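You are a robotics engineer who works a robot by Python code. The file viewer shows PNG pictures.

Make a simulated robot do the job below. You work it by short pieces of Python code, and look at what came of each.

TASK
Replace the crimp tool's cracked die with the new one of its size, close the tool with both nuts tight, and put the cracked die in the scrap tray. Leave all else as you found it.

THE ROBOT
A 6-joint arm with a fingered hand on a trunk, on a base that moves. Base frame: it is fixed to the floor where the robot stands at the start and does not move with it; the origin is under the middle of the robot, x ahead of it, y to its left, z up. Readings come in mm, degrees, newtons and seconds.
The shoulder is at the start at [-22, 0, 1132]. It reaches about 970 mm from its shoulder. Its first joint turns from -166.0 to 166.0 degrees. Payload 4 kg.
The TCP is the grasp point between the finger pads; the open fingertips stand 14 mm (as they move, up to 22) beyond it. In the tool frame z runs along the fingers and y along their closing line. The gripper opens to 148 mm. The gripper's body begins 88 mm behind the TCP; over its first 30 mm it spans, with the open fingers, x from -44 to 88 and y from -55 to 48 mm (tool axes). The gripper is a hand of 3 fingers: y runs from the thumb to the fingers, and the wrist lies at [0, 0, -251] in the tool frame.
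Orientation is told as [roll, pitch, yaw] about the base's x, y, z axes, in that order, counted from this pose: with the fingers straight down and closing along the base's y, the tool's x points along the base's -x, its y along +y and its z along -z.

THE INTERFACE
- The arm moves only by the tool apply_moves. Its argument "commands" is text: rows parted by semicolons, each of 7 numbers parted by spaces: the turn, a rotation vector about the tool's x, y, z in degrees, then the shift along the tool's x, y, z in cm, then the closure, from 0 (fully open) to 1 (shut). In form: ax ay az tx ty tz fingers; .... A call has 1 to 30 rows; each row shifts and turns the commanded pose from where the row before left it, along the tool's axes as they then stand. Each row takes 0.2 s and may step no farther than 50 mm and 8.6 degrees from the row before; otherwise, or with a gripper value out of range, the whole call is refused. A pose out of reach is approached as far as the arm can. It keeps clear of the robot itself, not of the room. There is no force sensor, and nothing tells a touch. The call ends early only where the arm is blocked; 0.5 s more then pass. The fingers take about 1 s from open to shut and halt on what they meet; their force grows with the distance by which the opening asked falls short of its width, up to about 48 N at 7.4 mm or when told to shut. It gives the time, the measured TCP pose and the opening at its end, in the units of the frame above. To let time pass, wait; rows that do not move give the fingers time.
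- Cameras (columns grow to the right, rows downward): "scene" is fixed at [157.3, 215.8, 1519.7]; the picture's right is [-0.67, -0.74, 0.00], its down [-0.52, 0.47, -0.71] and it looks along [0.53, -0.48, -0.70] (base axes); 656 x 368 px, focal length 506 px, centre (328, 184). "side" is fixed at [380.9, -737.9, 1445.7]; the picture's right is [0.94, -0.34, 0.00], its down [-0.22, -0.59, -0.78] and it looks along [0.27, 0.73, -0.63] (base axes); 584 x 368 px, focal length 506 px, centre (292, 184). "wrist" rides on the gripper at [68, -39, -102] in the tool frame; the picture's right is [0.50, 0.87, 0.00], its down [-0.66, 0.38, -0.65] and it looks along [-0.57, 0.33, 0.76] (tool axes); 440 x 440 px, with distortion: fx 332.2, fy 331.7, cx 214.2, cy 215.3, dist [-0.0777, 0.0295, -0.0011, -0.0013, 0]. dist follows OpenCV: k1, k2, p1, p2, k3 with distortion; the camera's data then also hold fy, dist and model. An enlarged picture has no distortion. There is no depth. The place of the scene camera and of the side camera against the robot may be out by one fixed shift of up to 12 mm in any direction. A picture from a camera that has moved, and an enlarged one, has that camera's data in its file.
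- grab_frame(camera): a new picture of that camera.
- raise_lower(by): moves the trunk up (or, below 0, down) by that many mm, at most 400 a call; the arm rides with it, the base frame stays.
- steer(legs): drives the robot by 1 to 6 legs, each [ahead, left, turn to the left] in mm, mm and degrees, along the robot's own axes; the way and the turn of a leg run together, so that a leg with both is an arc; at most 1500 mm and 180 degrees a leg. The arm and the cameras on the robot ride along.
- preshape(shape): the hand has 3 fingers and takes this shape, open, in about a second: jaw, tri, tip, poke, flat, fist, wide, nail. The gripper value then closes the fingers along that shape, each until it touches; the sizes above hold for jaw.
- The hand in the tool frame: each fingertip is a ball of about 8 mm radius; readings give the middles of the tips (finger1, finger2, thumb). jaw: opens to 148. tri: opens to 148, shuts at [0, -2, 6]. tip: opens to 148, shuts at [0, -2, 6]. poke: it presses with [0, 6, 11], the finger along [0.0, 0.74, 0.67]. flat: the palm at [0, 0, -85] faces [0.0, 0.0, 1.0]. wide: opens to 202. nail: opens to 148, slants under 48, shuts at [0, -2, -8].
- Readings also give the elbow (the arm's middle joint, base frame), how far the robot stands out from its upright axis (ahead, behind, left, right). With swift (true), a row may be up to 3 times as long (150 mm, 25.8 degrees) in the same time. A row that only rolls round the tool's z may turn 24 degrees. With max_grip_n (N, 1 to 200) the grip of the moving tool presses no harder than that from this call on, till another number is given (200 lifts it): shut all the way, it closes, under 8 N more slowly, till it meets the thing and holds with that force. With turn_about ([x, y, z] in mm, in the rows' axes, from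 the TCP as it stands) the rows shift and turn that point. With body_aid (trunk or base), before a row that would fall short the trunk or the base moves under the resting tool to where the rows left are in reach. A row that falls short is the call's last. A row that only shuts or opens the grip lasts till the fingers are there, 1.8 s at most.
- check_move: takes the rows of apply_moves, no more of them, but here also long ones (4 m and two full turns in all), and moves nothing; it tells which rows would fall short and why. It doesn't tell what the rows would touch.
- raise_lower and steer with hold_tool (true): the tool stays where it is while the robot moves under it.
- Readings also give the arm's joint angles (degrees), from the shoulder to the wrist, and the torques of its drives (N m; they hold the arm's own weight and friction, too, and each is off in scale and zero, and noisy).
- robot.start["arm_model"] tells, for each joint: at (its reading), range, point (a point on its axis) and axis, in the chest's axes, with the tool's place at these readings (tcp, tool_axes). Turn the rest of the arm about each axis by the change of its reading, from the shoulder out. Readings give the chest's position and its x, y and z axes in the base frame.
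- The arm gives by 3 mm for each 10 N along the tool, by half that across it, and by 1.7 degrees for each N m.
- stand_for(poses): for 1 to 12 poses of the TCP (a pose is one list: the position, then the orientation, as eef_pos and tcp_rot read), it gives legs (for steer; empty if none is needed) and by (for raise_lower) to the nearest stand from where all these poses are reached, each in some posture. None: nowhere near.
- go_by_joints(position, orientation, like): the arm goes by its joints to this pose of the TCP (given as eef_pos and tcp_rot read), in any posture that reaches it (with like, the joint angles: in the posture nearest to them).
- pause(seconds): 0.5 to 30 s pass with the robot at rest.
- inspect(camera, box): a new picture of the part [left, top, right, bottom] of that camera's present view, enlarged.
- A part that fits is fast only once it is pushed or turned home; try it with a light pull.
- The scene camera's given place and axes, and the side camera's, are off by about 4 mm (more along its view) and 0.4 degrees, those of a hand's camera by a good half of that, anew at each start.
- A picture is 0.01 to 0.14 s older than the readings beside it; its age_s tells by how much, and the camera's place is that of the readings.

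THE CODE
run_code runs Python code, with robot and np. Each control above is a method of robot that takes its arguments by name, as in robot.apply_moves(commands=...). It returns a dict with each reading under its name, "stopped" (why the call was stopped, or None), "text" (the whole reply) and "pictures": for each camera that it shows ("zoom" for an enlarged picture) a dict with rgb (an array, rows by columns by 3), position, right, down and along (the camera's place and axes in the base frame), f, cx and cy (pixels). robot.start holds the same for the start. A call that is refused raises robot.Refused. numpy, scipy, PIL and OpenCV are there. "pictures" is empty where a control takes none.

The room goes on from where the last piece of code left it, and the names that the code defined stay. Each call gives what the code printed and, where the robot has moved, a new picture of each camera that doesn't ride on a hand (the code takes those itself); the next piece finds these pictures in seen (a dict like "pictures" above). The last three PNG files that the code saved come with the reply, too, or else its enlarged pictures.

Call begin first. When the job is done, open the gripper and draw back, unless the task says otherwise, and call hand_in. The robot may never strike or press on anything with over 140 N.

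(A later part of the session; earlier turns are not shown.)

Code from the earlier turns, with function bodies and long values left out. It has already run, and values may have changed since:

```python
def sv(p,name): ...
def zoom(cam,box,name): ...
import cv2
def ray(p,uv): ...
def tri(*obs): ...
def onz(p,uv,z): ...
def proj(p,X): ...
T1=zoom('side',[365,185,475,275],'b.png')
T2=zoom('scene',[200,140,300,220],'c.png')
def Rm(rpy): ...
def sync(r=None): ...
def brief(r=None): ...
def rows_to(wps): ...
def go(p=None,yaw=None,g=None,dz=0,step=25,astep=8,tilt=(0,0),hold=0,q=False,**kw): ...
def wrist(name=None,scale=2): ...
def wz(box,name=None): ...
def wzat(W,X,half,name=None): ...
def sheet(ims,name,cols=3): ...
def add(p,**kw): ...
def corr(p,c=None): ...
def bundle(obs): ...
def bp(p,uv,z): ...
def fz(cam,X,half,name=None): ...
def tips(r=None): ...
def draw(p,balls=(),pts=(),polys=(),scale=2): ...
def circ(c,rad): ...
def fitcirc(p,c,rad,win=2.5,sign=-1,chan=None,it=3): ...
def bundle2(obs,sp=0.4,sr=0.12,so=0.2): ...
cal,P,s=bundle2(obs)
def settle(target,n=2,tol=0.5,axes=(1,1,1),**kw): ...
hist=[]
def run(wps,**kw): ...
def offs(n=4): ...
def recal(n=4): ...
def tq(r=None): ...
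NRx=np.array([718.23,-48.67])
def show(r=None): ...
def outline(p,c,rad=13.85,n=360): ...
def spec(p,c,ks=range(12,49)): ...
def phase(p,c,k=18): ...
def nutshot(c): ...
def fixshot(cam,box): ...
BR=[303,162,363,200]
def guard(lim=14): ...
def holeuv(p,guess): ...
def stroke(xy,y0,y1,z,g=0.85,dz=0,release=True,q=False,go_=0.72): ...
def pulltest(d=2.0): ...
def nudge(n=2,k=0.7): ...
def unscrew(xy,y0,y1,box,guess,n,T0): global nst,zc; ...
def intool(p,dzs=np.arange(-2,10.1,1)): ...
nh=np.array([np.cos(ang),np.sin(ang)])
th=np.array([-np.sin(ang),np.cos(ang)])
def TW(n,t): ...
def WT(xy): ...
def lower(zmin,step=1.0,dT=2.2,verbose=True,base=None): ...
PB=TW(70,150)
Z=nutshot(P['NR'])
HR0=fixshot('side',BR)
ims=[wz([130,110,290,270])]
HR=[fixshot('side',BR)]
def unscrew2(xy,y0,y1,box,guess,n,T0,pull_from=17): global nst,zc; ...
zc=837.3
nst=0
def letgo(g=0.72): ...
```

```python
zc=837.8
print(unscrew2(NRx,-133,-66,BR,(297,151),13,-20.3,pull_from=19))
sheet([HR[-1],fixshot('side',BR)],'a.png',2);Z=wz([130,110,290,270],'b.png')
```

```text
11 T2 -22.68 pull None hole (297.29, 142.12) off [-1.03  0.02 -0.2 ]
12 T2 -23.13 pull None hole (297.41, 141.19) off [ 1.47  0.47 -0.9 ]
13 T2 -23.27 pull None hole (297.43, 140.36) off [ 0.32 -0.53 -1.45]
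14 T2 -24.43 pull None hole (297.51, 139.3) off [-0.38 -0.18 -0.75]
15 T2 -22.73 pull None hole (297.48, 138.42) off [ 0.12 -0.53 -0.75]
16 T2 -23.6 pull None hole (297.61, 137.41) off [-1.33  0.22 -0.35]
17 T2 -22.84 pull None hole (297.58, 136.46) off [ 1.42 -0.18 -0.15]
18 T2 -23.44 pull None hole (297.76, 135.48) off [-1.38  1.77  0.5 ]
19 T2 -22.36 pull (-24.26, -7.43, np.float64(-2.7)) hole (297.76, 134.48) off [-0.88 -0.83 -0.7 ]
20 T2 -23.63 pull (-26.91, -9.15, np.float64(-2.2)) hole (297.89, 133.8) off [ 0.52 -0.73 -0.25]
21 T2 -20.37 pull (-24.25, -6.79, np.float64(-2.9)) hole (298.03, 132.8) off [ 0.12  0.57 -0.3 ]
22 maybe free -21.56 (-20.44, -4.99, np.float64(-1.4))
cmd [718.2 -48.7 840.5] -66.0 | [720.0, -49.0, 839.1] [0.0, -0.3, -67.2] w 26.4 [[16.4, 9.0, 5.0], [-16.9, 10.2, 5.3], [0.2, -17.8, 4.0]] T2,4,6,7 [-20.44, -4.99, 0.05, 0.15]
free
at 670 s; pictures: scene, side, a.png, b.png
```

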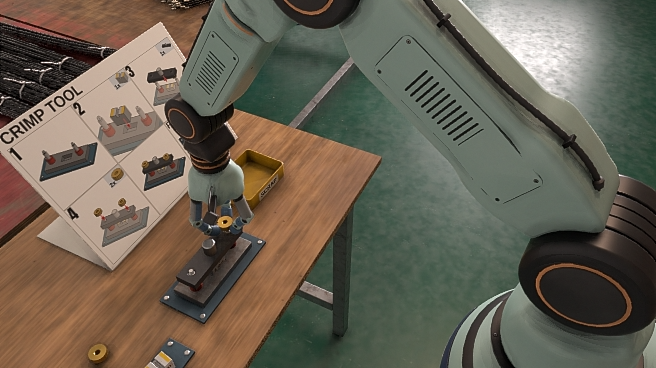

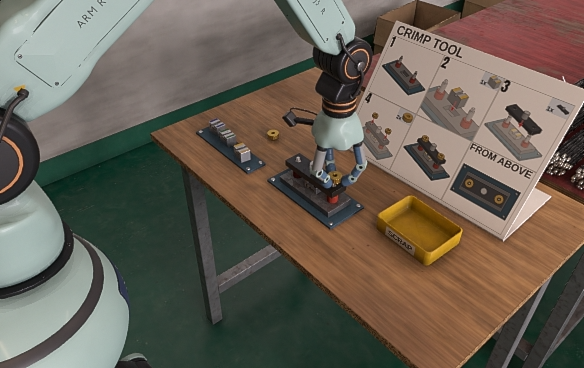

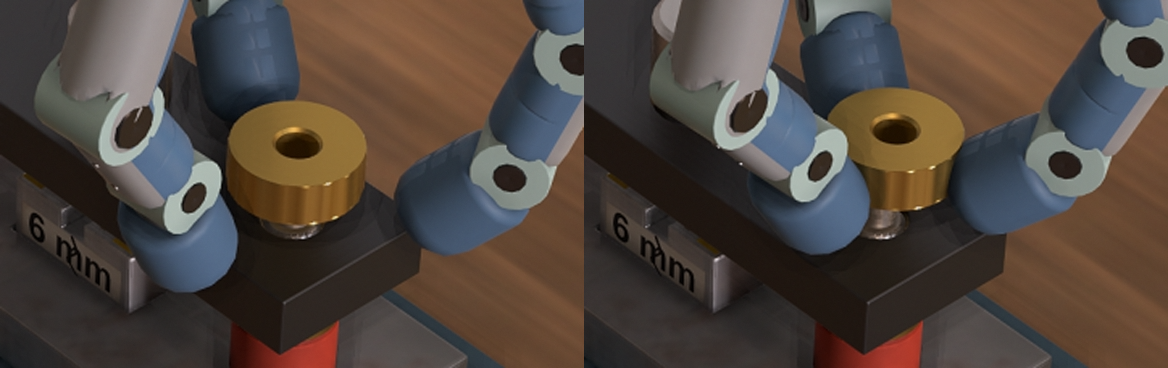

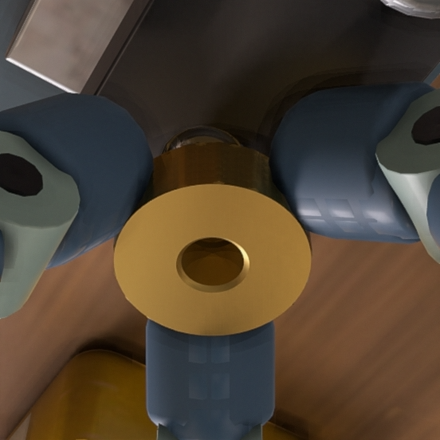

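```python
go(dz=10,step=2.5,q=True);r=go(dz=28,step=6,q=True);show()
assert r['width']>24.5
go([*PB,878],yaw=-75,step=15,q=True);r=go([*PB,800],step=10,hold=1,q=True);go([*PB,782],step=5,hold=1,q=True);nudge(2);show()
assert r['width']>24.5
go([*PB,779],q=True)
print(lower(769))
Z=wz([130,110,290,270])
go(dz=1.3,q=True)
go(g=0.82,hold=3,q=True);go(g=0.78,hold=3,q=True);letgo(0.72);show()
go(dz=40,step=8,q=True)
a=fz('side',[*PB,770],25,'a.png');Z2=nutshot([*PB,774]);sheet([Z,Z2],'b.png',2)
print(fitcirc(Z2,[*PB,774.5],13.85,4))
```

```text
cmd [718.2 -48.7 878.5] -66.0 | [719.0, -49.1, 879.6] [0.2, -0.3, -67.4] w 26.5 [[16.4, 9.0, 5.0], [-16.9, 10.2, 5.3], [0.1, -18.1, 4.9]] T2,4,6,7 [-20.06, -5.73, 0.21, 0.12]
cmd [716.6 165.  781.9] -75.0 | [718.1, 165.5, 782.9] [0.1, -0.3, -76.1] w 25.7 [[16.4, 9.0, 5.0], [-16.9, 10.2, 5.3], [0.1, -18.1, 4.9]] T2,4,6,7 [-23.68, -6.12, 0.07, 0.23]
778.0 [713.9, 165.0, 779.4] -23.8 -6.08 [5.0, 5.3, 4.9]
777.0 [714.1, 166.0, 776.9] -23.81 -5.98 [5.0, 5.3, 4.9]
776.0 [715.6, 164.4, 775.8] -24.16 -5.86 [5.0, 5.3, 4.9]
775.0 [713.9, 164.1, 775.0] -23.87 -5.96 [5.0, 5.3, 4.9]
774.0 [713.1, 164.9, 774.3] -23.71 -5.96 [5.0, 5.3, 4.9]
773.0 [712.9, 164.8, 773.9] -22.69 -5.02 [5.0, 5.3, 4.5]
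772.0 [713.3, 165.2, 773.8] -21.76 -6.01 [5.0, 5.3, 4.5]
771.0 [714.2, 164.3, 773.5] -20.86 -3.55 [4.3, 4.3, 3.7]
True
cmd [712.9 165.  772.3] -75.0 | [715.0, 166.7, 776.1] [0.2, -0.2, -76.1] w 42.7 [[27.0, 15.6, 5.9], [-27.4, 16.3, 6.9], [0.1, -30.1, 7.2]] T2,4,6,7 [-18.69, -3.47, 0.12, 0.23]
(array([712.8  , 163.864, 774.5  ]), np.float64(13.740234141965054), 1.0, array([182.673, 231.592]))
at 691 s; pictures: scene, side, a.png, b.png
```

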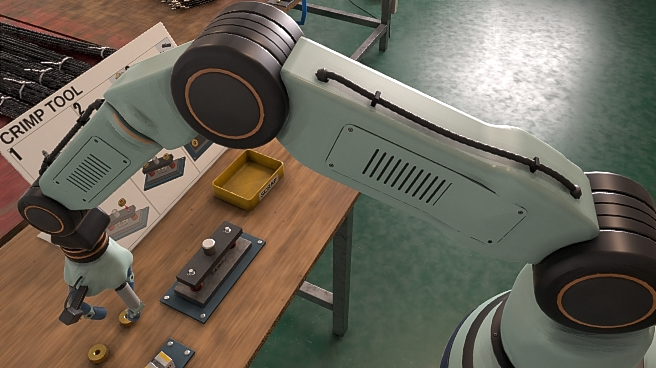

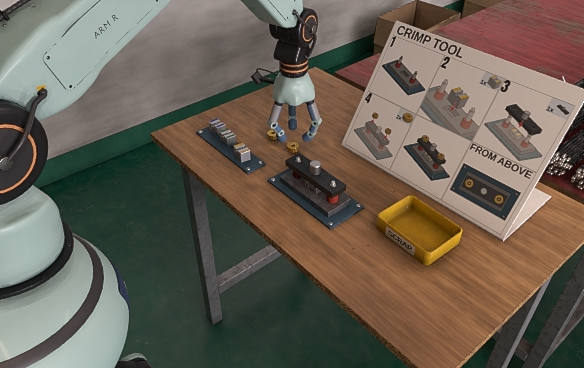

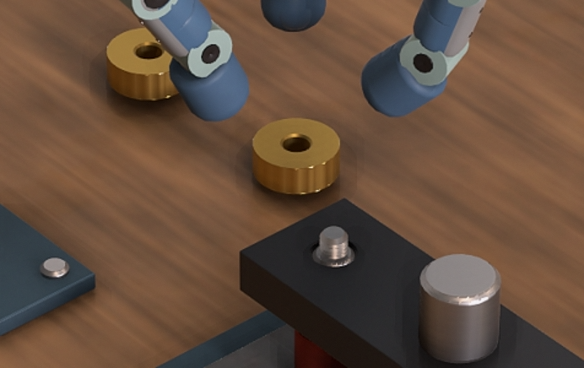

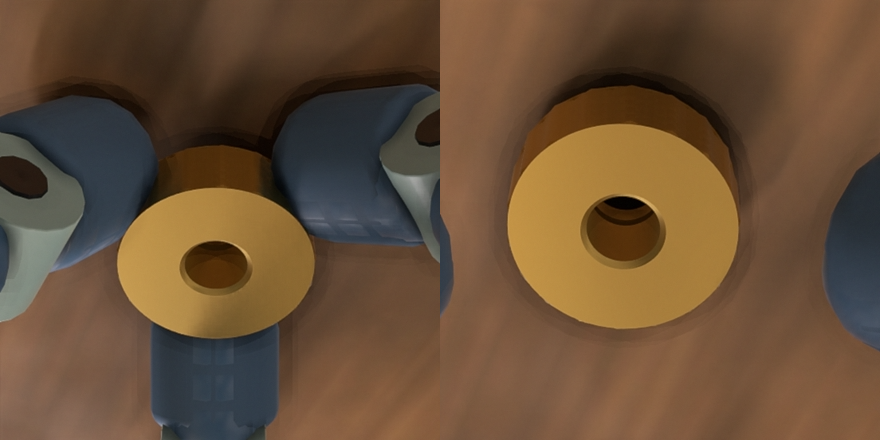

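```python
NUT_B=np.array([712.9,163.9])
go([None,None,880],q=True);go([700,0,880],yaw=-70,q=True,g=0.75);hist.clear()
go([700,0,870],yaw=-60,q=True,hold=1);go([700,0,865],yaw=-75,q=True,hold=1);go([700,0,860],yaw=-69.5,q=True,hold=1);recal(3)
go([700,0,850],yaw=-69.46,q=True,step=5);go([700,0,837.5],q=True,step=4,hold=1);show()
Wb0=wrist()
go(g=0.895,hold=5,q=True);show()
Wb1=wrist()
for i in range(3):
    go(dz=2,q=True,hold=1);show()
Wb2=wrist();sheet([Wb0,Wb1,Wb2],'b.png')
a=fz('side',[700,0,825],45);b=fz('scene',[700,0,825],55);sheet([a,b],'a.png',2)
```

```text
recal [-3.1    0.5    0.733] [-0.182 -0.    -1.333]
cmd [700.    0.  837.5] -69.5 | [702.2, -0.3, 836.4] [0.2, 0.0, -69.4] w 37.2 [[22.7, 12.8, 6.0], [-23.1, 13.5, 6.0], [0.5, -25.8, 5.3]] T2,4,6,7 [-19.83, -5.05, 0.01, 0.23]
cmd [700.    0.  837.5] -69.5 | [700.1, -0.4, 835.4] [0.2, 0.0, -69.3] w 26.7 [[12.8, 7.8, 3.4], [-11.8, 7.0, 2.1], [-0.1, -15.9, 2.3]] T2,4,6,7 [-22.99, -6.21, 0.08, 0.21]
cmd [700.    0.  839.5] -69.5 | [701.7, -0.4, 837.5] [0.1, -0.1, -69.3] w 26.6 [[12.8, 7.8, 3.4], [-10.5, 7.0, 2.2], [-0.1, -15.9, 2.3]] T2,4,6,7 [-24.27, -6.86, -0.31, 0.19]
cmd [700.    0.  841.5] -69.5 | [700.8, 0.2, 839.9] [0.1, -0.1, -69.3] w 26.4 [[12.8, 7.8, 3.4], [-10.5, 7.0, 2.2], [-0.1, -15.9, 2.3]] T2,4,6,7 [-24.18, -7.23, -0.1, 0.19]
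cmd [700.    0.  843.5] -69.5 | [701.5, 0.3, 841.8] [0.1, -0.1, -69.3] w 26.4 [[12.8, 7.8, 3.4], [-10.5, 7.0, 2.2], [-0.1, -15.9, 2.3]] T2,4,6,7 [-24.19, -6.72, -0.17, 0.18]
at 703 s; pictures: scene, side, b.png, a.png
```

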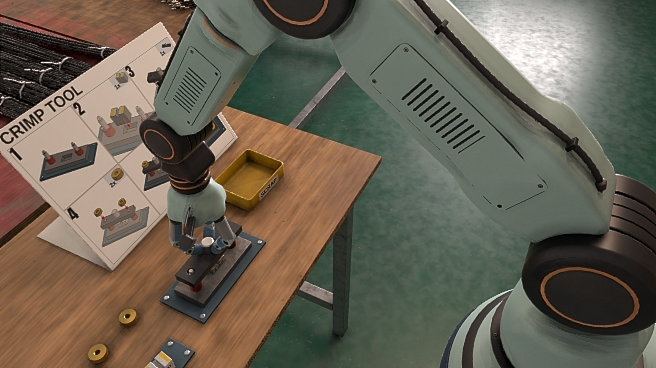

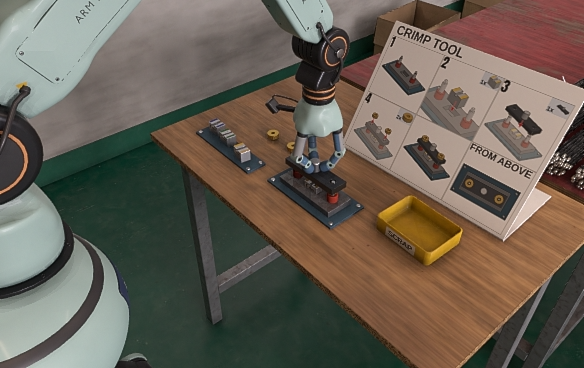

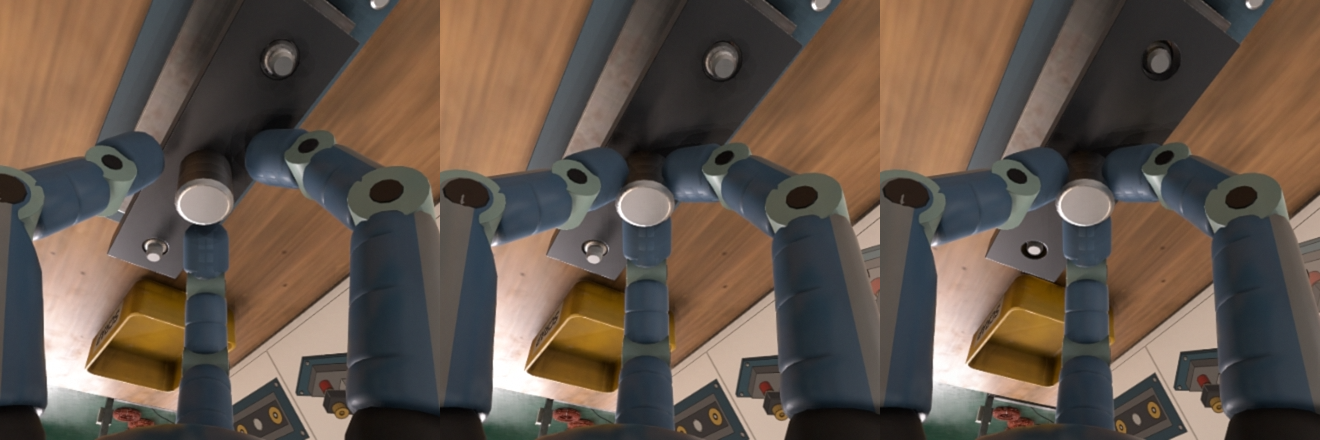

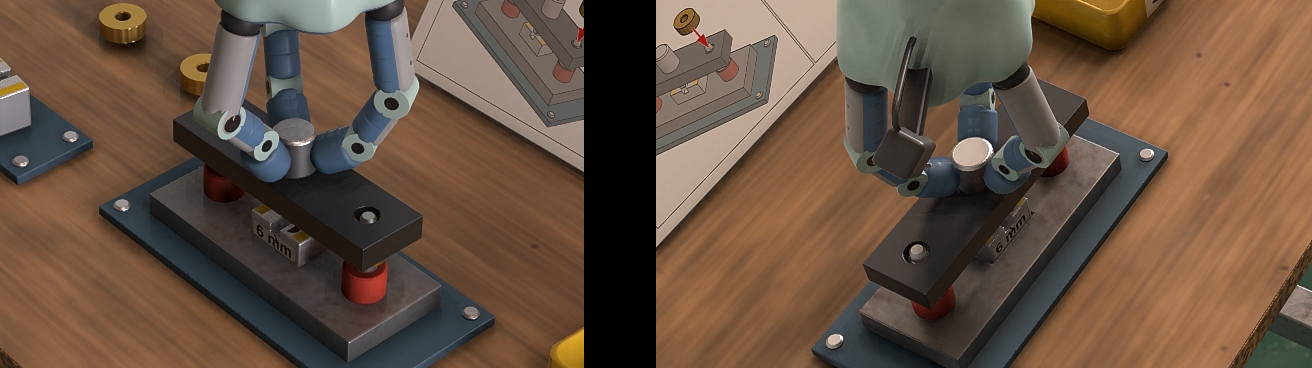

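```python
for i in range(8):
    r=go(dz=4,q=True,step=2,hold=1);show()
    if tq()[1]<-28: break
Wb3=wrist('b.png')
a=fz('side',[700,0,830],45);b=fz('scene',[700,0,830],55);sheet([a,b],'a.png',2)
```

```text
cmd [700.    0.  847.5] -69.5 | [700.2, -0.4, 846.4] [0.1, -0.1, -69.3] w 26.4 [[12.8, 7.8, 3.4], [-10.5, 7.0, 2.2], [-0.1, -15.9, 2.3]] T2,4,6,7 [-24.05, -6.96, 0.07, 0.09]
cmd [700.    0.  851.5] -69.5 | [700.6, -0.5, 849.7] [0.2, -0.1, -69.3] w 26.4 [[12.8, 7.8, 3.4], [-10.5, 7.0, 2.2], [-0.1, -15.9, 2.3]] T2,4,6,7 [-23.53, -6.75, 0.05, 0.16]
cmd [700.    0.  855.5] -69.5 | [700.7, 0.4, 852.6] [0.2, -0.1, -69.3] w 26.4 [[12.8, 7.8, 3.4], [-10.5, 7.0, 2.2], [-0.1, -15.9, 2.3]] T2,4,6,7 [-23.38, -7.53, -0.1, 0.15]
cmd [700.    0.  859.5] -69.5 | [701.0, 0.0, 858.2] [0.2, 0.0, -69.4] w 26.7 [[12.8, 7.8, 3.4], [-10.5, 7.0, 2.2], [-0.1, -15.9, 2.3]] T2,4,6,7 [-23.87, -6.52, 0.09, 0.15]
cmd [700.    0.  863.5] -69.5 | [699.2, -0.1, 863.0] [0.2, 0.0, -69.4] w 26.5 [[12.8, 7.8, 3.4], [-10.5, 7.0, 2.2], [-0.1, -15.9, 2.3]] T2,4,6,7 [-22.77, -7.09, 0.08, 0.09]
cmd [700.    0.  867.5] -69.5 | [701.1, -0.6, 867.1] [0.2, 0.0, -69.4] w 26.1 [[12.8, 7.8, 3.4], [-10.5, 7.0, 2.2], [-0.1, -15.9, 2.3]] T2,4,6,7 [-23.42, -7.23, 0.08, 0.15]
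cmd [700.    0.  871.5] -69.5 | [700.2, -0.8, 871.2] [0.2, 0.0, -69.4] w 26.6 [[12.8, 7.8, 3.4], [-10.5, 7.0, 2.2], [-0.1, -15.9, 2.3]] T2,4,6,7 [-22.33, -6.93, 0.19, 0.18]
cmd [700.    0.  875.5] -69.5 | [701.5, 0.1, 874.2] [0.2, 0.0, -69.4] w 26.4 [[12.8, 7.8, 3.4], [-10.5, 7.0, 2.2], [-0.1, -15.9, 2.3]] T2,4,6,7 [-23.24, -7.59, 0.13, 0.13]
at 710 s; pictures: scene, side, b.png, a.png
```

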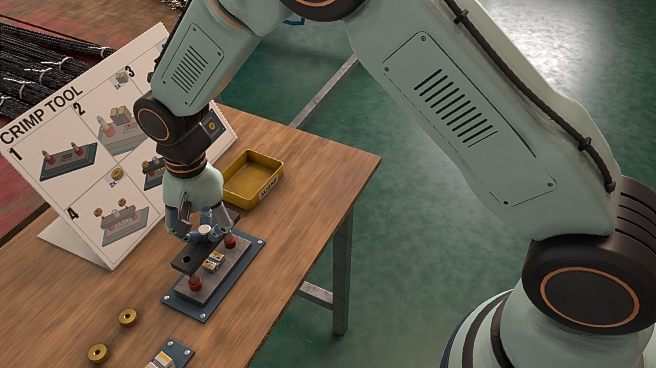

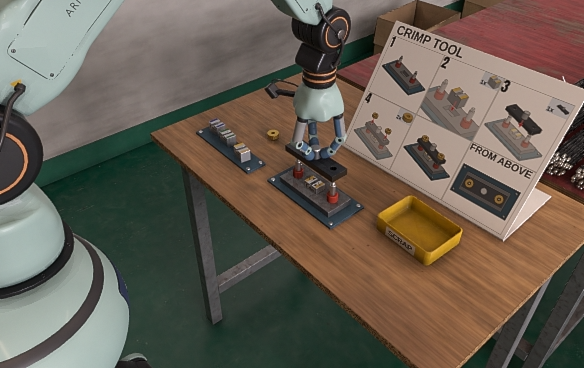

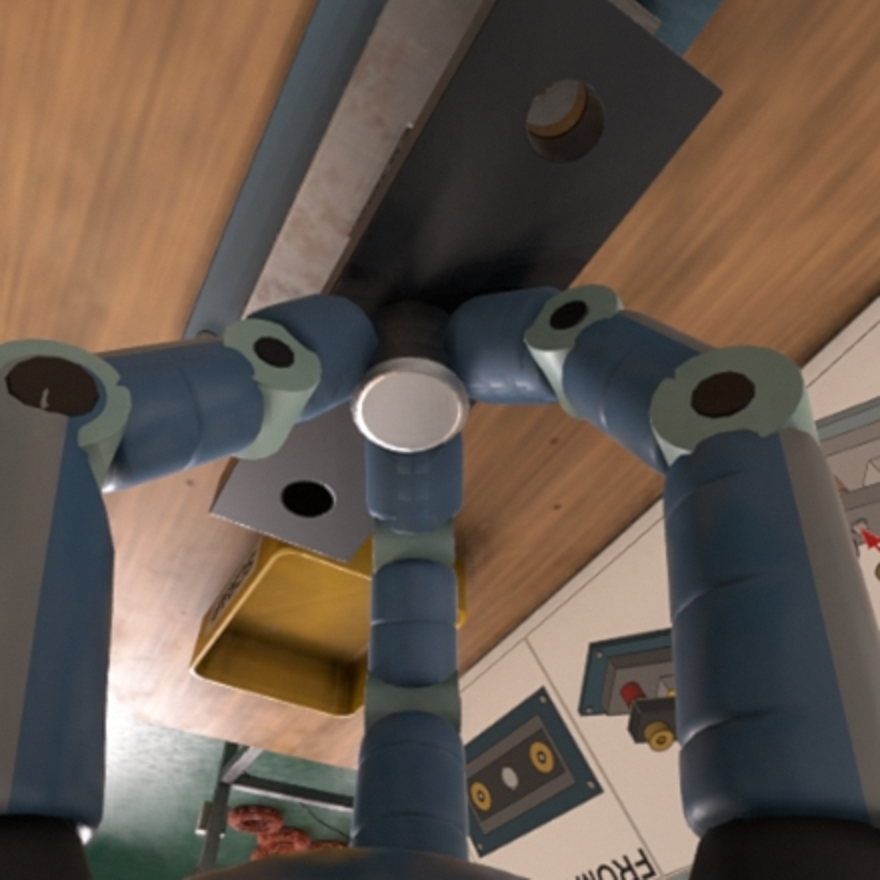

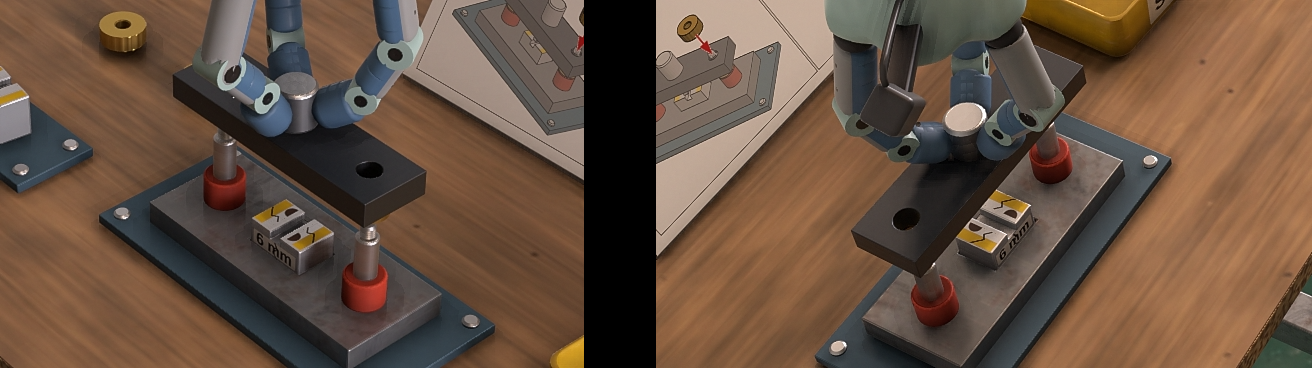

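```python
PBAR=TW(92,0)
go([*PBAR,876],step=8,q=True);go([*PBAR,815],step=6,q=True,hold=1);go([*PBAR,805],step=4,q=True,hold=1);show()
a0=fz('side',[*PBAR,785],40)
print(lower(786,dT=2.5))
a=fz('side',[*PBAR,785],40);sheet([a0,a],'a.png',2);Wb4=wrist('b.png');show()
```

```text
cmd [786.2  32.3 805. ] -69.5 | [786.9, 31.1, 804.8] [0.2, 0.0, -69.4] w 26.3 [[12.8, 7.8, 3.4], [-10.7, 7.0, 2.3], [-0.1, -15.9, 2.3]] T2,4,6,7 [-27.88, -8.26, 0.06, 0.2]
804.0 [787.1, 31.4, 803.6] -28.13 -7.88 [3.4, 2.3, 2.3]
803.0 [788.8, 32.2, 801.8] -28.29 -7.6 [3.4, 2.3, 2.3]
802.0 [787.2, 31.4, 801.0] -28.02 -7.73 [3.4, 2.3, 2.3]
801.0 [786.4, 31.5, 800.4] -27.74 -7.67 [3.4, 2.3, 2.3]
800.0 [787.5, 32.7, 799.3] -26.28 -7.16 [3.4, 2.3, 2.3]
799.0 [787.6, 32.7, 799.2] -25.33 -7.16 [3.4, 2.3, 2.3]
True
cmd [786.2  32.3 799. ] -69.5 | [787.6, 32.7, 799.2] [0.1, 0.0, -69.4] w 26.6 [[12.8, 7.8, 3.4], [-10.7, 7.0, 2.3], [-0.1, -15.9, 2.3]] T2,4,6,7 [-25.33, -7.16, -0.05, 0.13]
at 722 s; pictures: scene, side, a.png, b.png
```

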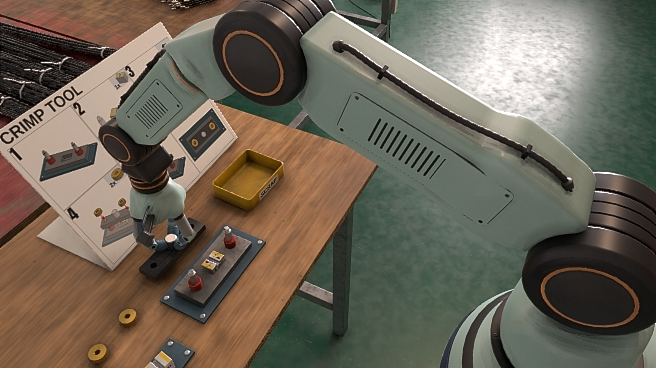

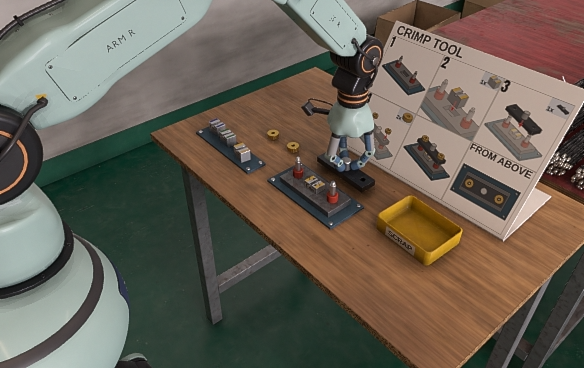

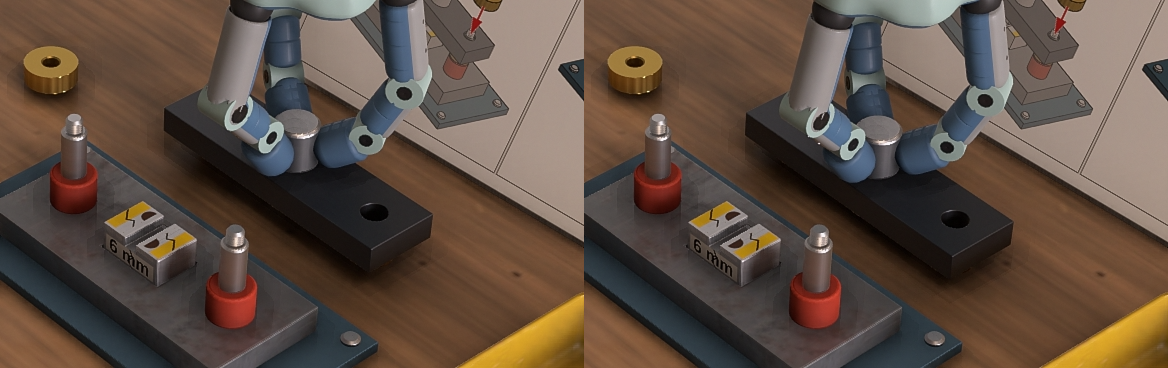

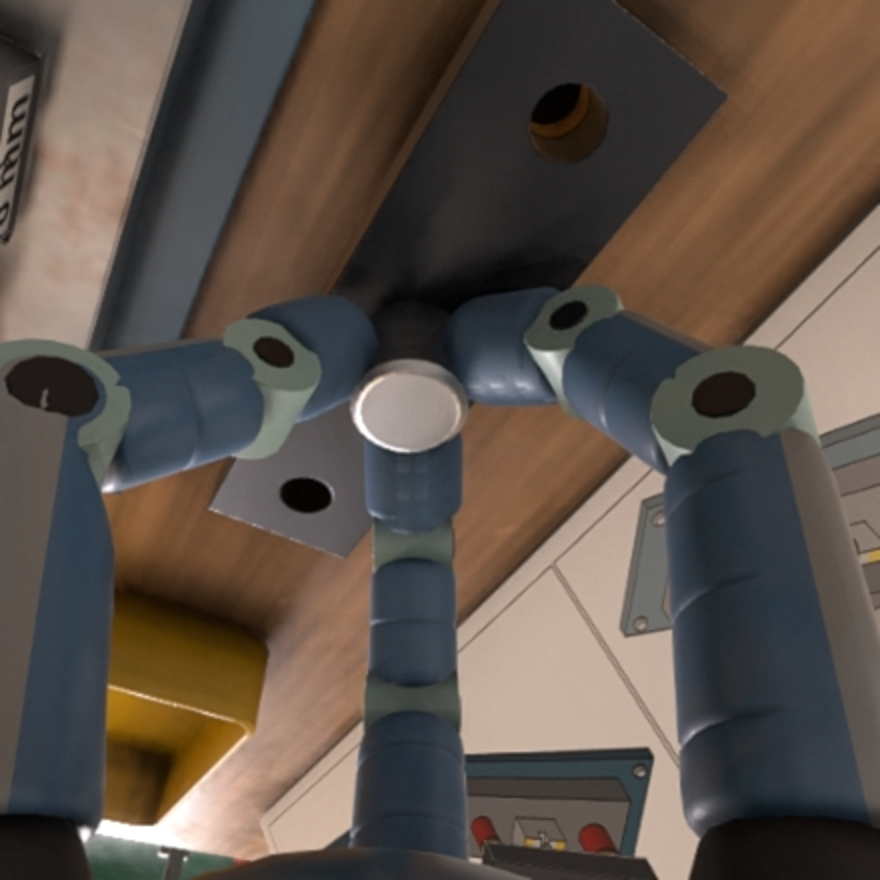

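```python
go(dz=-1,q=True,hold=1);show()
go(g=0.86,hold=3,q=True);show();W1_=wrist()
go(g=0.82,hold=3,q=True);show();W2_=wrist()
letgo(0.76);show();W3_=wrist();sheet([W1_,W2_,W3_],'b.png')
a=fz('side',[*PBAR,785],40);b=fz('scene',[*PBAR,785],45);sheet([a,b],'a.png',2)
```

```text
cmd [786.2  32.3 798. ] -69.5 | [787.6, 32.7, 799.1] [0.1, 0.0, -69.4] w 26.6 [[12.8, 7.8, 3.4], [-10.7, 7.0, 2.3], [-0.1, -15.9, 2.3]] T2,4,6,7 [-24.39, -6.2, -0.08, 0.14]
cmd [786.2  32.3 798. ] -69.5 | [787.6, 32.8, 799.4] [0.2, 0.0, -69.4] w 26.5 [[12.8, 7.8, 3.4], [-12.5, 6.8, 3.6], [-0.1, -15.9, 2.3]] T2,4,6,7 [-22.95, -5.54, 0.09, 0.18]
cmd [786.2  32.3 798. ] -69.5 | [786.9, 31.6, 797.1] [0.2, 0.0, -69.4] w 27.4 [[15.9, 8.8, 4.2], [-13.3, 7.7, 4.0], [0.3, -17.8, 3.4]] T2,4,6,7 [-22.07, -5.55, 0.13, 0.13]
cmd [786.2  32.3 798. ] -69.5 | [786.9, 32.8, 799.2] [0.3, 0.0, -69.5] w 35.5 [[23.9, 13.0, 6.0], [-24.6, 13.4, 5.9], [0.0, -26.6, 6.2]] T2,4,6,7 [-20.59, -5.05, -0.13, 0.14]
at 730 s; pictures: scene, side, b.png, a.png
```

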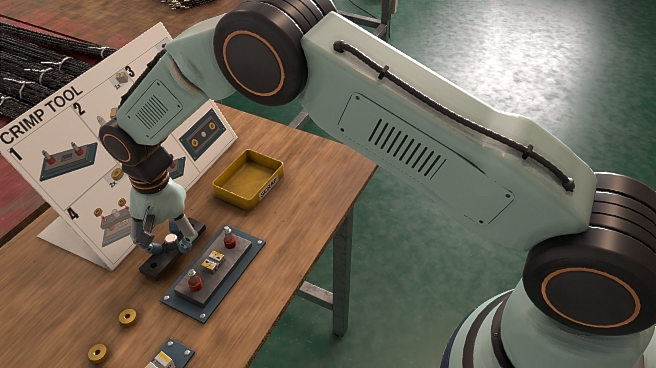

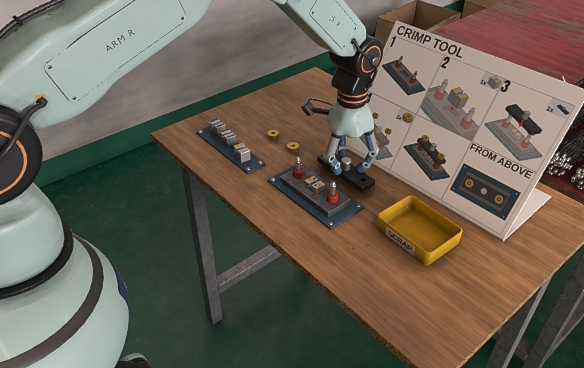

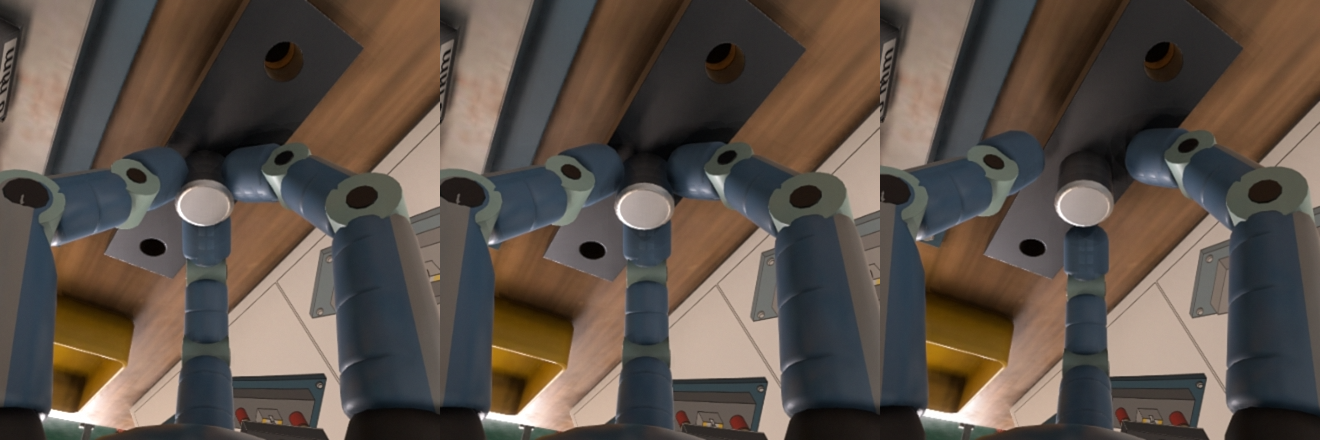

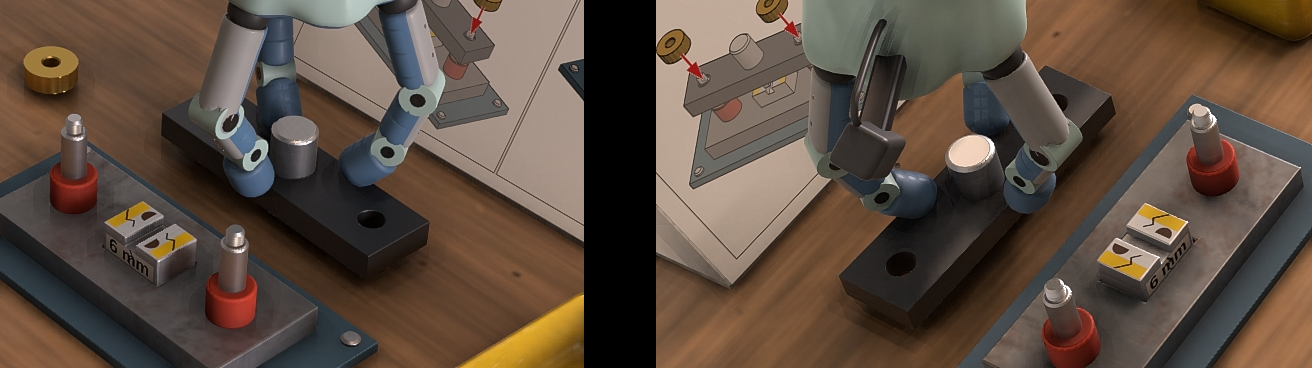

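```python
go(dz=3,q=True,step=1.5);go([None,None,880],step=10,q=True);go(g=0.2,hold=3,q=True)
DC=np.array([700,0,795.])
dv=[]
for y,off in [(-10,(-25,0)),(-100,(0,25)),(-190,(25,0)),(80,(0,-25))]:
    go([*TW(*off),865],yaw=y,hold=2,q=True)
    W=wrist();dv.append(wzat(W,DC,55))
sheet([cv2.resize(d['rgb'],None,fx=1.5,fy=1.5,interpolation=cv2.INTER_CUBIC) for d in dv],'a.png',2)
a=fz('side',[700,0,795],20);b=fz('scene',[700,0,795],24);sheet([a,b],'b.png',2)
```

```text
at 750 s; pictures: scene, side, a.png, b.png
```

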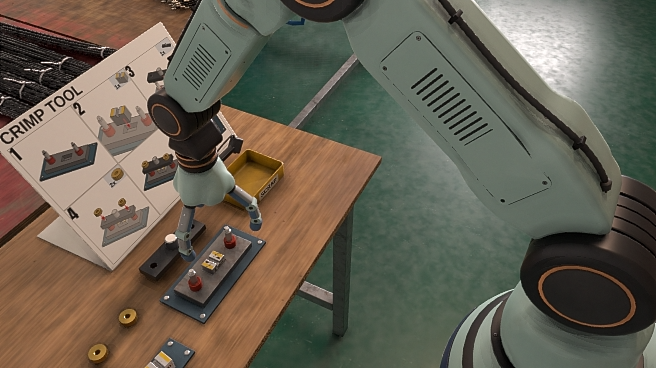

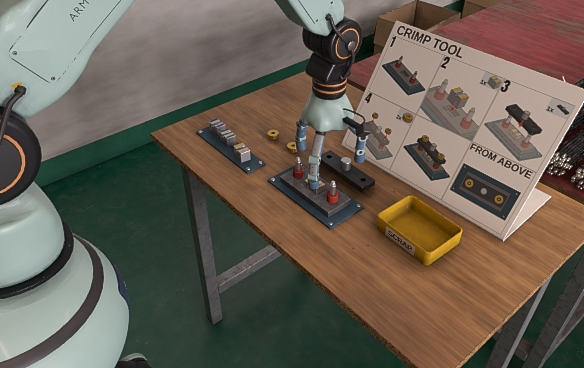

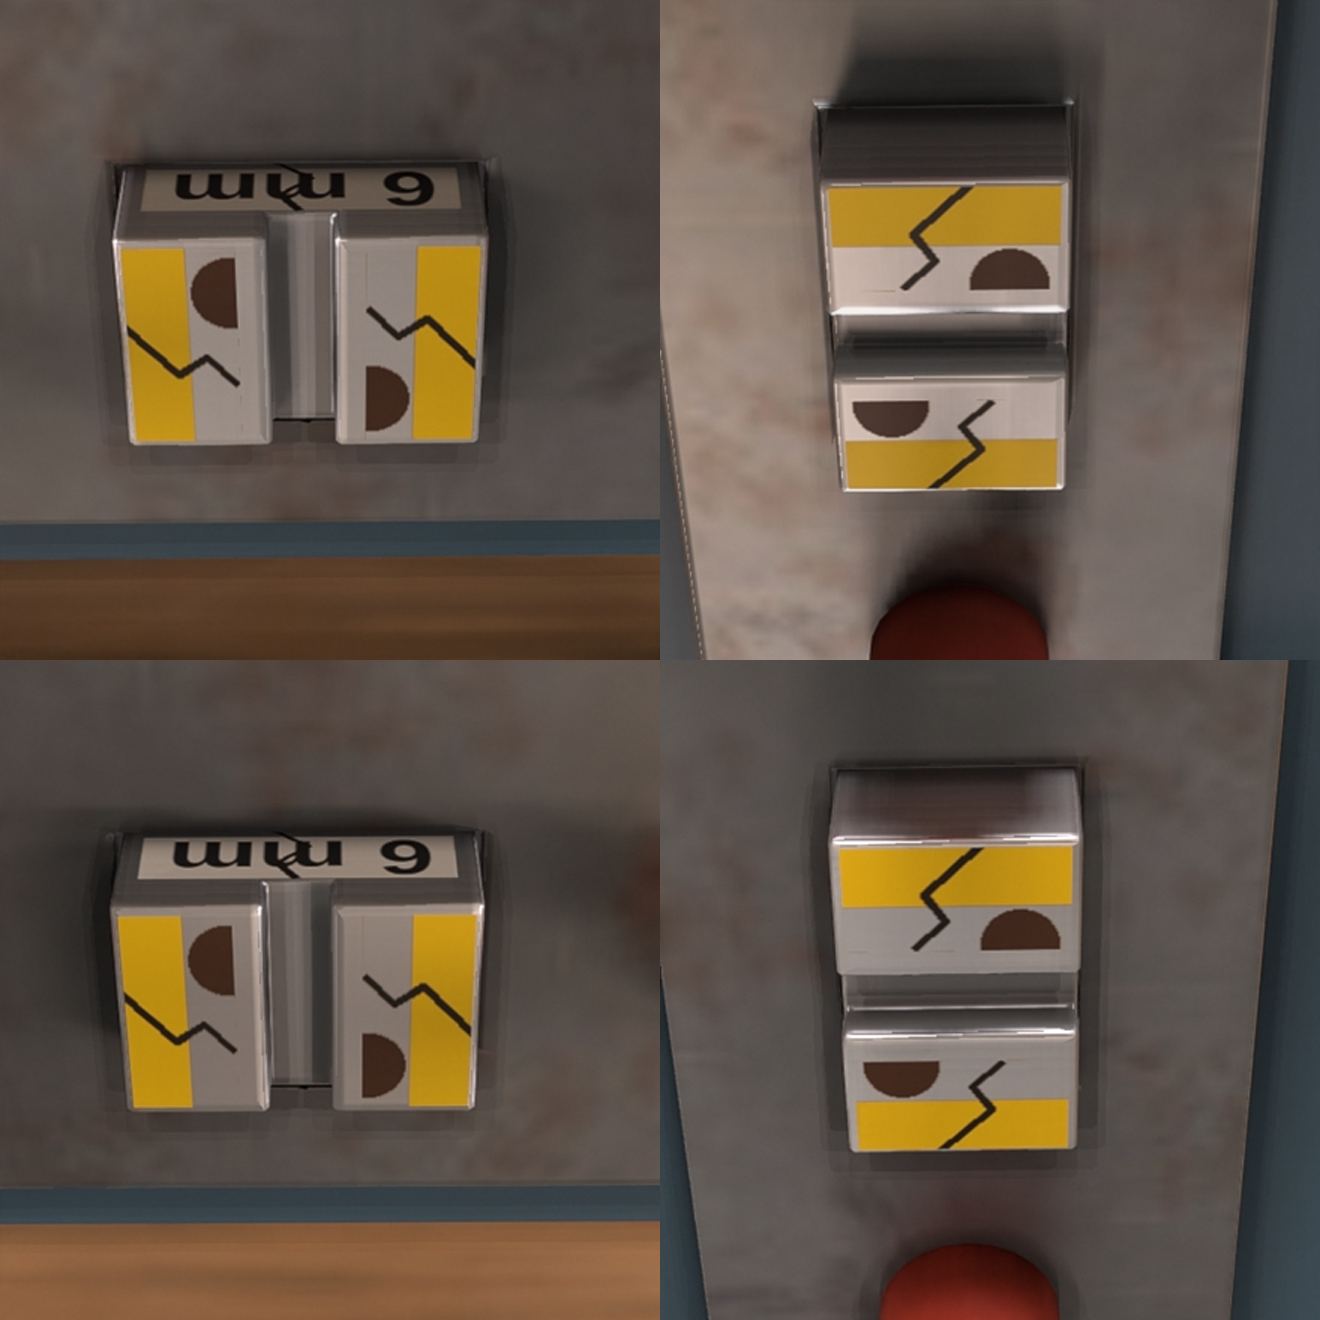

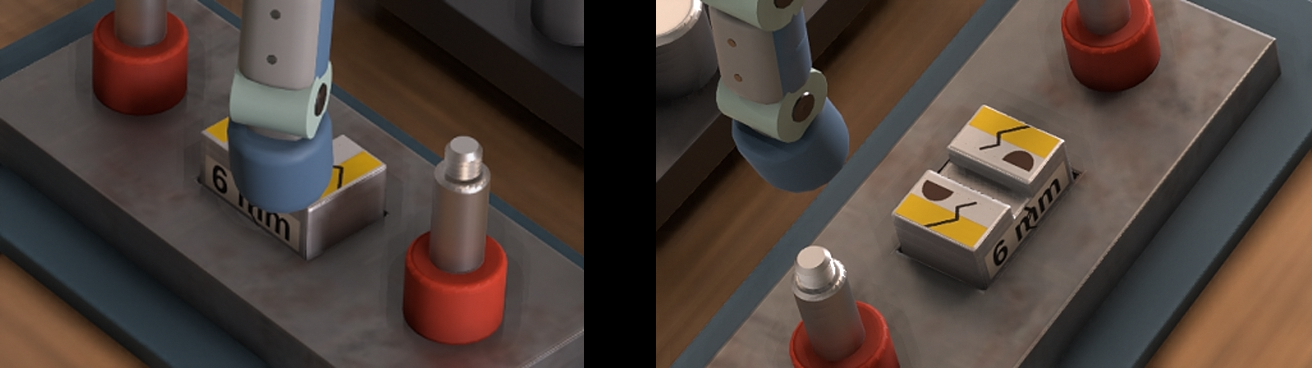

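```python
def U(i,x,y): return (corr(dv[i]),((x-660*(i%2)+.5)/1.5-.5,(y-660*(i//2)+.5)/1.5-.5))
D={'n-t-':[U(0,113,237),U(1,841,492),U(2,477,1109),U(3,1082,838)],'n-t+':[U(0,489,237),U(1,822,180),U(2,128,1110),U(3,1077,1149)],
'n+t-':[U(0,129,444),U(1,1066,490),U(2,486,905),U(3,831,838)],'n+t+':[U(0,480,442),U(1,1069,178),U(2,111,906),U(3,850,1152)],
'Pn-t-':[U(0,107,160),U(3,1088,763)],'Pn-t+':[U(0,497,158),U(1,813,101)],'Pn+t+':[U(1,1076,100),U(2,106,830)],'Pn+t-':[U(2,492,828),U(3,829,765)]}
for k,o in D.items():
    X,e=tri(*o);print(k,WT(X),X[2],e)
go([None,None,880],q=True)
D6=np.array([595.,175,790])
go([*D6[:2],880],yaw=-10,q=True)
rv=[]
for y,off in [(-10,(-25,0)),(-100,(0,25)),(-190,(25,0)),(80,(0,-25))]:
    go([*(D6[:2]+off[0]*nh+off[1]*th),860],yaw=y,hold=2,q=True)
    W=wrist();rv.append(wzat(W,D6,55))
    if y==-10: Wrack=W
sheet([cv2.resize(d['rgb'],None,fx=1.5,fy=1.5,interpolation=cv2.INTER_CUBIC) for d in rv],'a.png',2)
sheet([draw(Wrack)],'b.png',1)
```

```text
n-t- [-12.104 -17.705] 797.0112213900863 [1.02, 0.12, 0.98, 0.28]
n-t+ [-12.041  18.081] 797.1441141530155 [0.95, 0.33, 0.62, 0.58]
n+t- [ 11.444 -17.782] 796.9048796962943 [0.92, 0.32, 0.72, 0.42]
n+t+ [11.405 18.128] 797.0871611805086 [1.08, 0.15, 0.68, 0.32]
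Pn-t- [-13.333 -18.49 ] 783.0615180708587 [0.36, 0.36]
Pn-t+ [-13.372  20.373] 784.5019627223423 [0.28, 0.28]
Pn+t+ [12.47  19.173] 783.1076525939767 [0.2, 0.2]
Pn+t- [ 12.225 -19.526] 783.4958458034298 [0.46, 0.46]
at 768 s; pictures: scene, side, a.png, b.png
```

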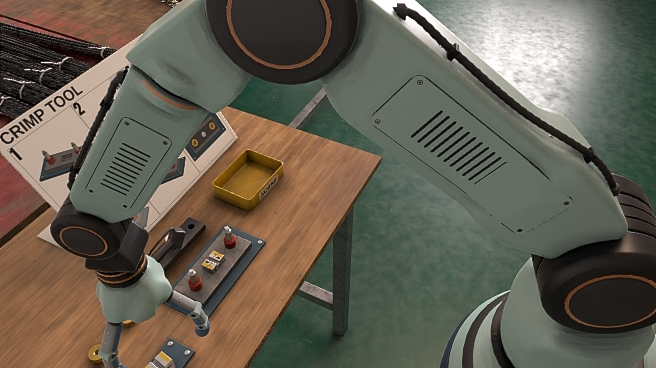

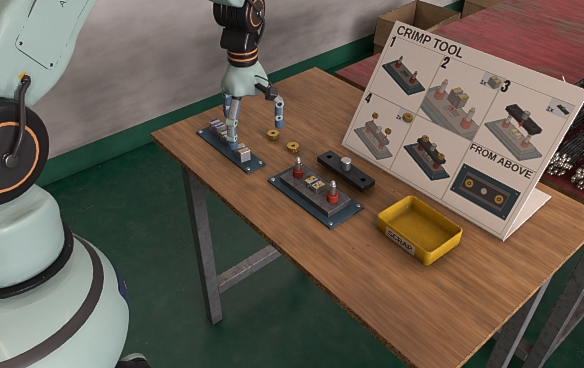

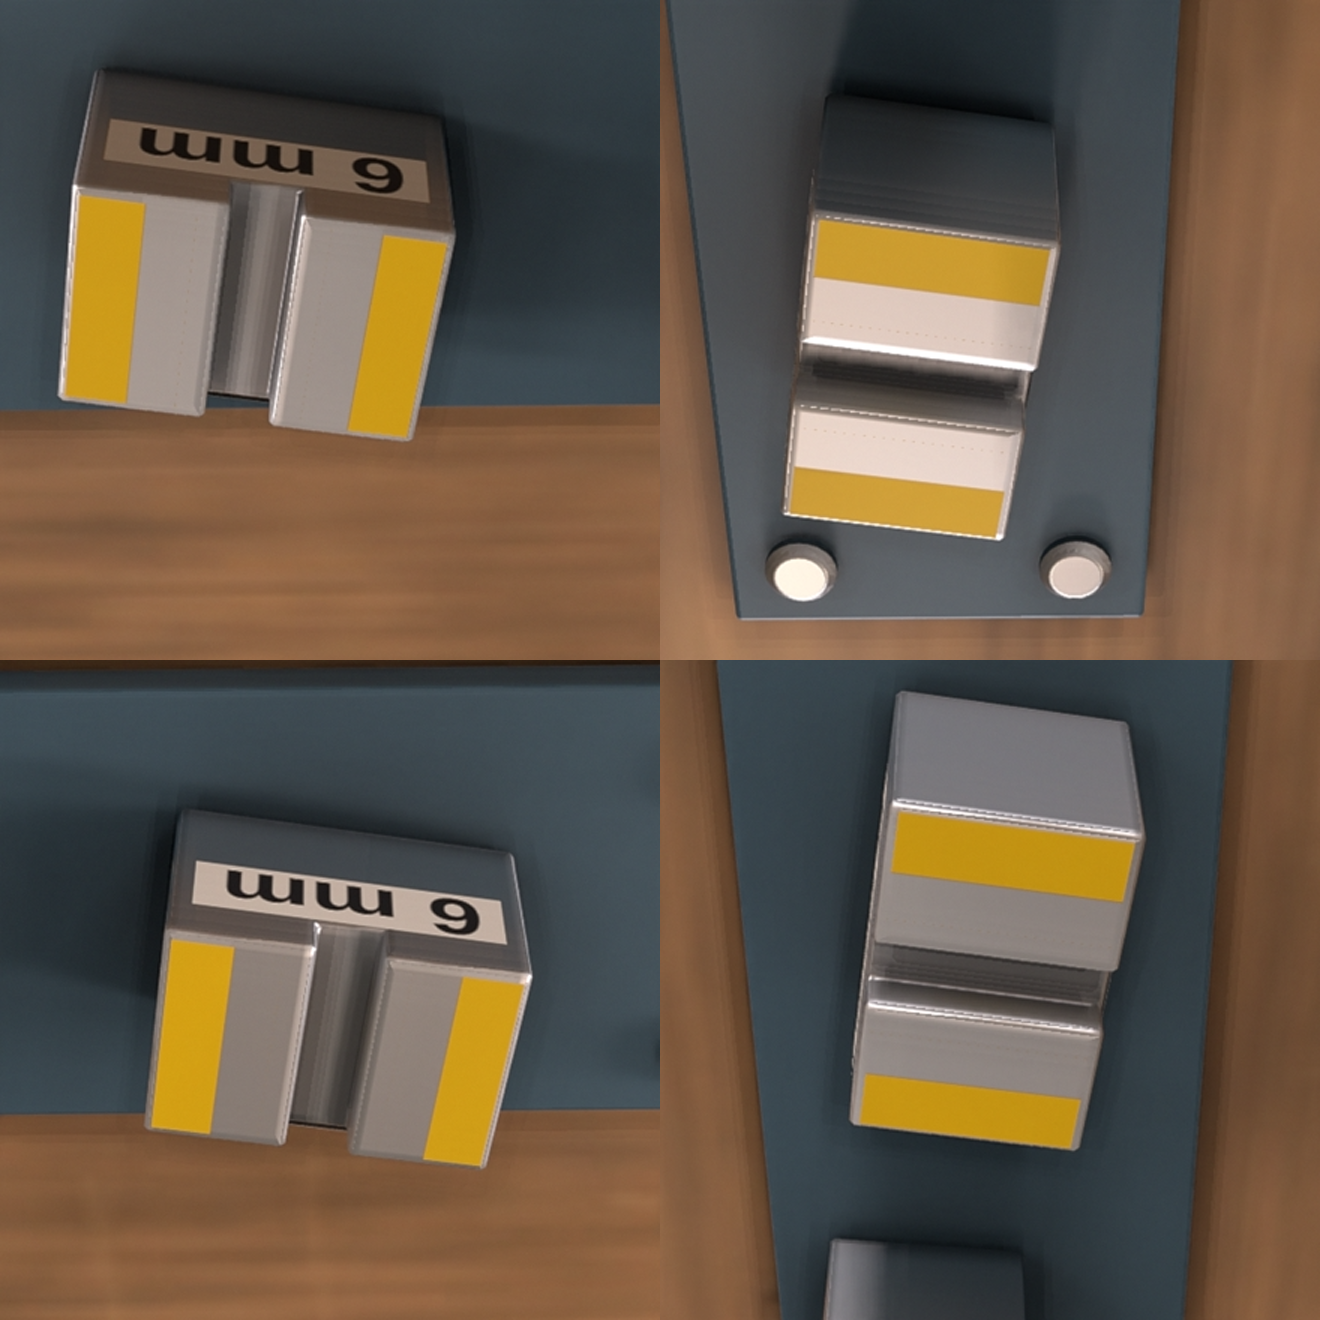

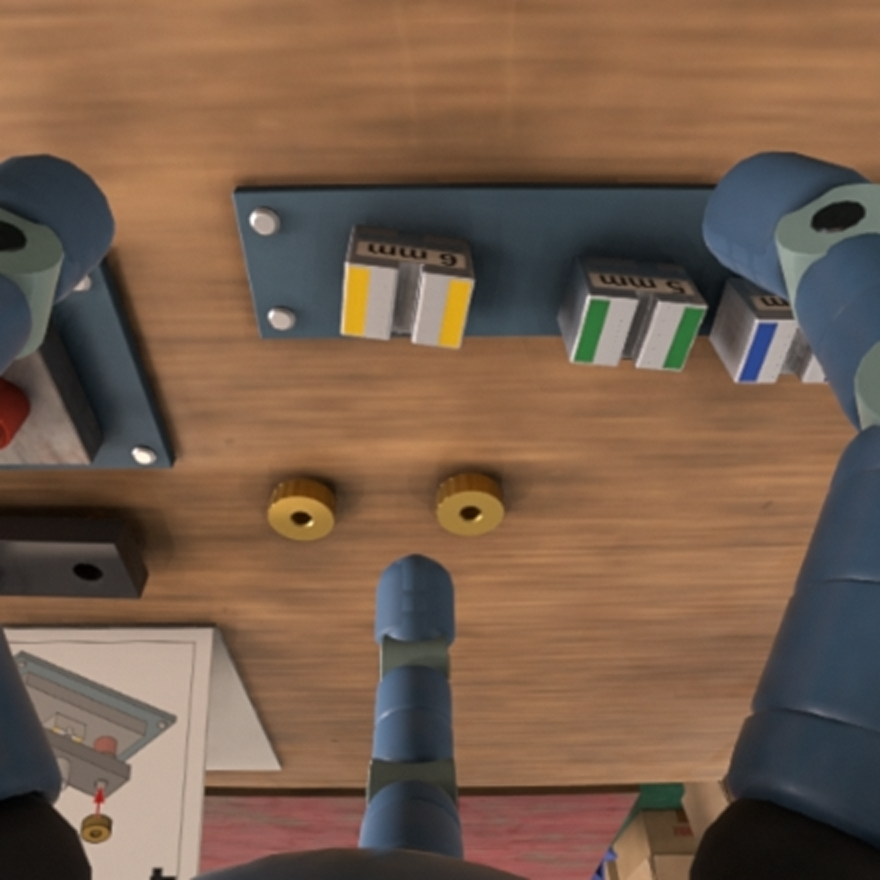

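```python
def U(i,x,y): return (corr(rv[i]),((x-660*(i%2)+.5)/1.5-.5,(y-660*(i//2)+.5)/1.5-.5))
D={'n-t-':[U(0,75,184),U(1,783,515),U(2,487,1168),U(3,1145,835)],'n-t+':[U(0,455,232),U(1,812,210),U(2,145,1131),U(3,1079,1151)],
'n+t-':[U(0,58,400),U(1,1004,541),U(2,533,975),U(3,892,800)],'n+t+':[U(0,413,441),U(1,1061,243),U(2,166,930),U(3,850,1124)],
'Bn-t-':[U(0,97,69),U(3,1129,723)],'Bn-t+':[U(0,443,116),U(1,828,95)],'Bn+t+':[U(1,1053,125),U(2,181,810)],'Bn+t-':[U(2,514,852),U(3,897,690)]}
ND={}
for k,o in D.items():
    X,e=tri(*o);ND[k]=X;print(k,WT(X),X[2],e)
NDc=np.mean([ND[k] for k in('n-t-','n-t+','n+t-','n+t+')],0);ax=ND['n-t+']+ND['n+t+']-ND['n-t-']-ND['n+t-'];NDa=np.degrees(np.arctan2(ax[1],ax[0]))-90
print(NDc,WT(NDc),NDa)
for uv in [(570,362),(577,295),(706,303),(683,370)]: print('die5',WT(bp(Wrack,(uv[0]/2,uv[1]/2),NDc[2])))
for a_,b_ in [((122,122),(324,274)),((253,44),(157,200)),((464,183),(316,44)),((325,279),(480,106))]: print('tray',tri((T1,a_),(T2,b_)),WT(tri((T1,a_),(T2,b_))[0]))
```

```text
n-t- [-55.281 181.175] 794.3615254246724 [0.37, 0.12, 0.45, 0.51]
n-t+ [-50.071 216.516] 794.4620114518411 [0.4, 0.14, 0.35, 0.53]
n+t- [-32.055 177.56 ] 794.478115913854 [0.31, 0.21, 0.4, 0.47]
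n+t+ [-26.659 212.963] 794.5276625207929 [0.45, 0.11, 0.5, 0.71]
Bn-t- [-55.188 181.421] 768.6254177205939 [0.37, 0.37]
Bn-t+ [-50.058 216.483] 768.9726309673305 [0.23, 0.23]
Bn+t+ [-26.818 212.756] 769.27263102902 [0.31, 0.31]
Bn+t- [-31.487 177.318] 770.6016571991656 [0.15, 0.15]
[592.452 170.135 794.457] [-41.017 197.054] 12.013600072084827
die5 [-21.842 246.996]
die5 [-45.122 246.011]
die5 [-42.513 284.195]
die5 [-18.6   283.126]
tray (array([ 776.291, -129.77 ,  795.049]), [1.38, 1.38]) [  25.909 -148.288]
tray (array([ 862.653, -101.257,  794.883]), [0.98, 0.98]) [ 116.786 -151.889]
tray (array([ 903.729, -216.692,  793.211]), [0.84, 0.84]) [ 114.749 -274.397]
tray (array([ 813.894, -246.387,  794.541]), [0.39, 0.39]) [  20.206 -270.684]
at 768 s; pictures: none, as the robot has not moved
```

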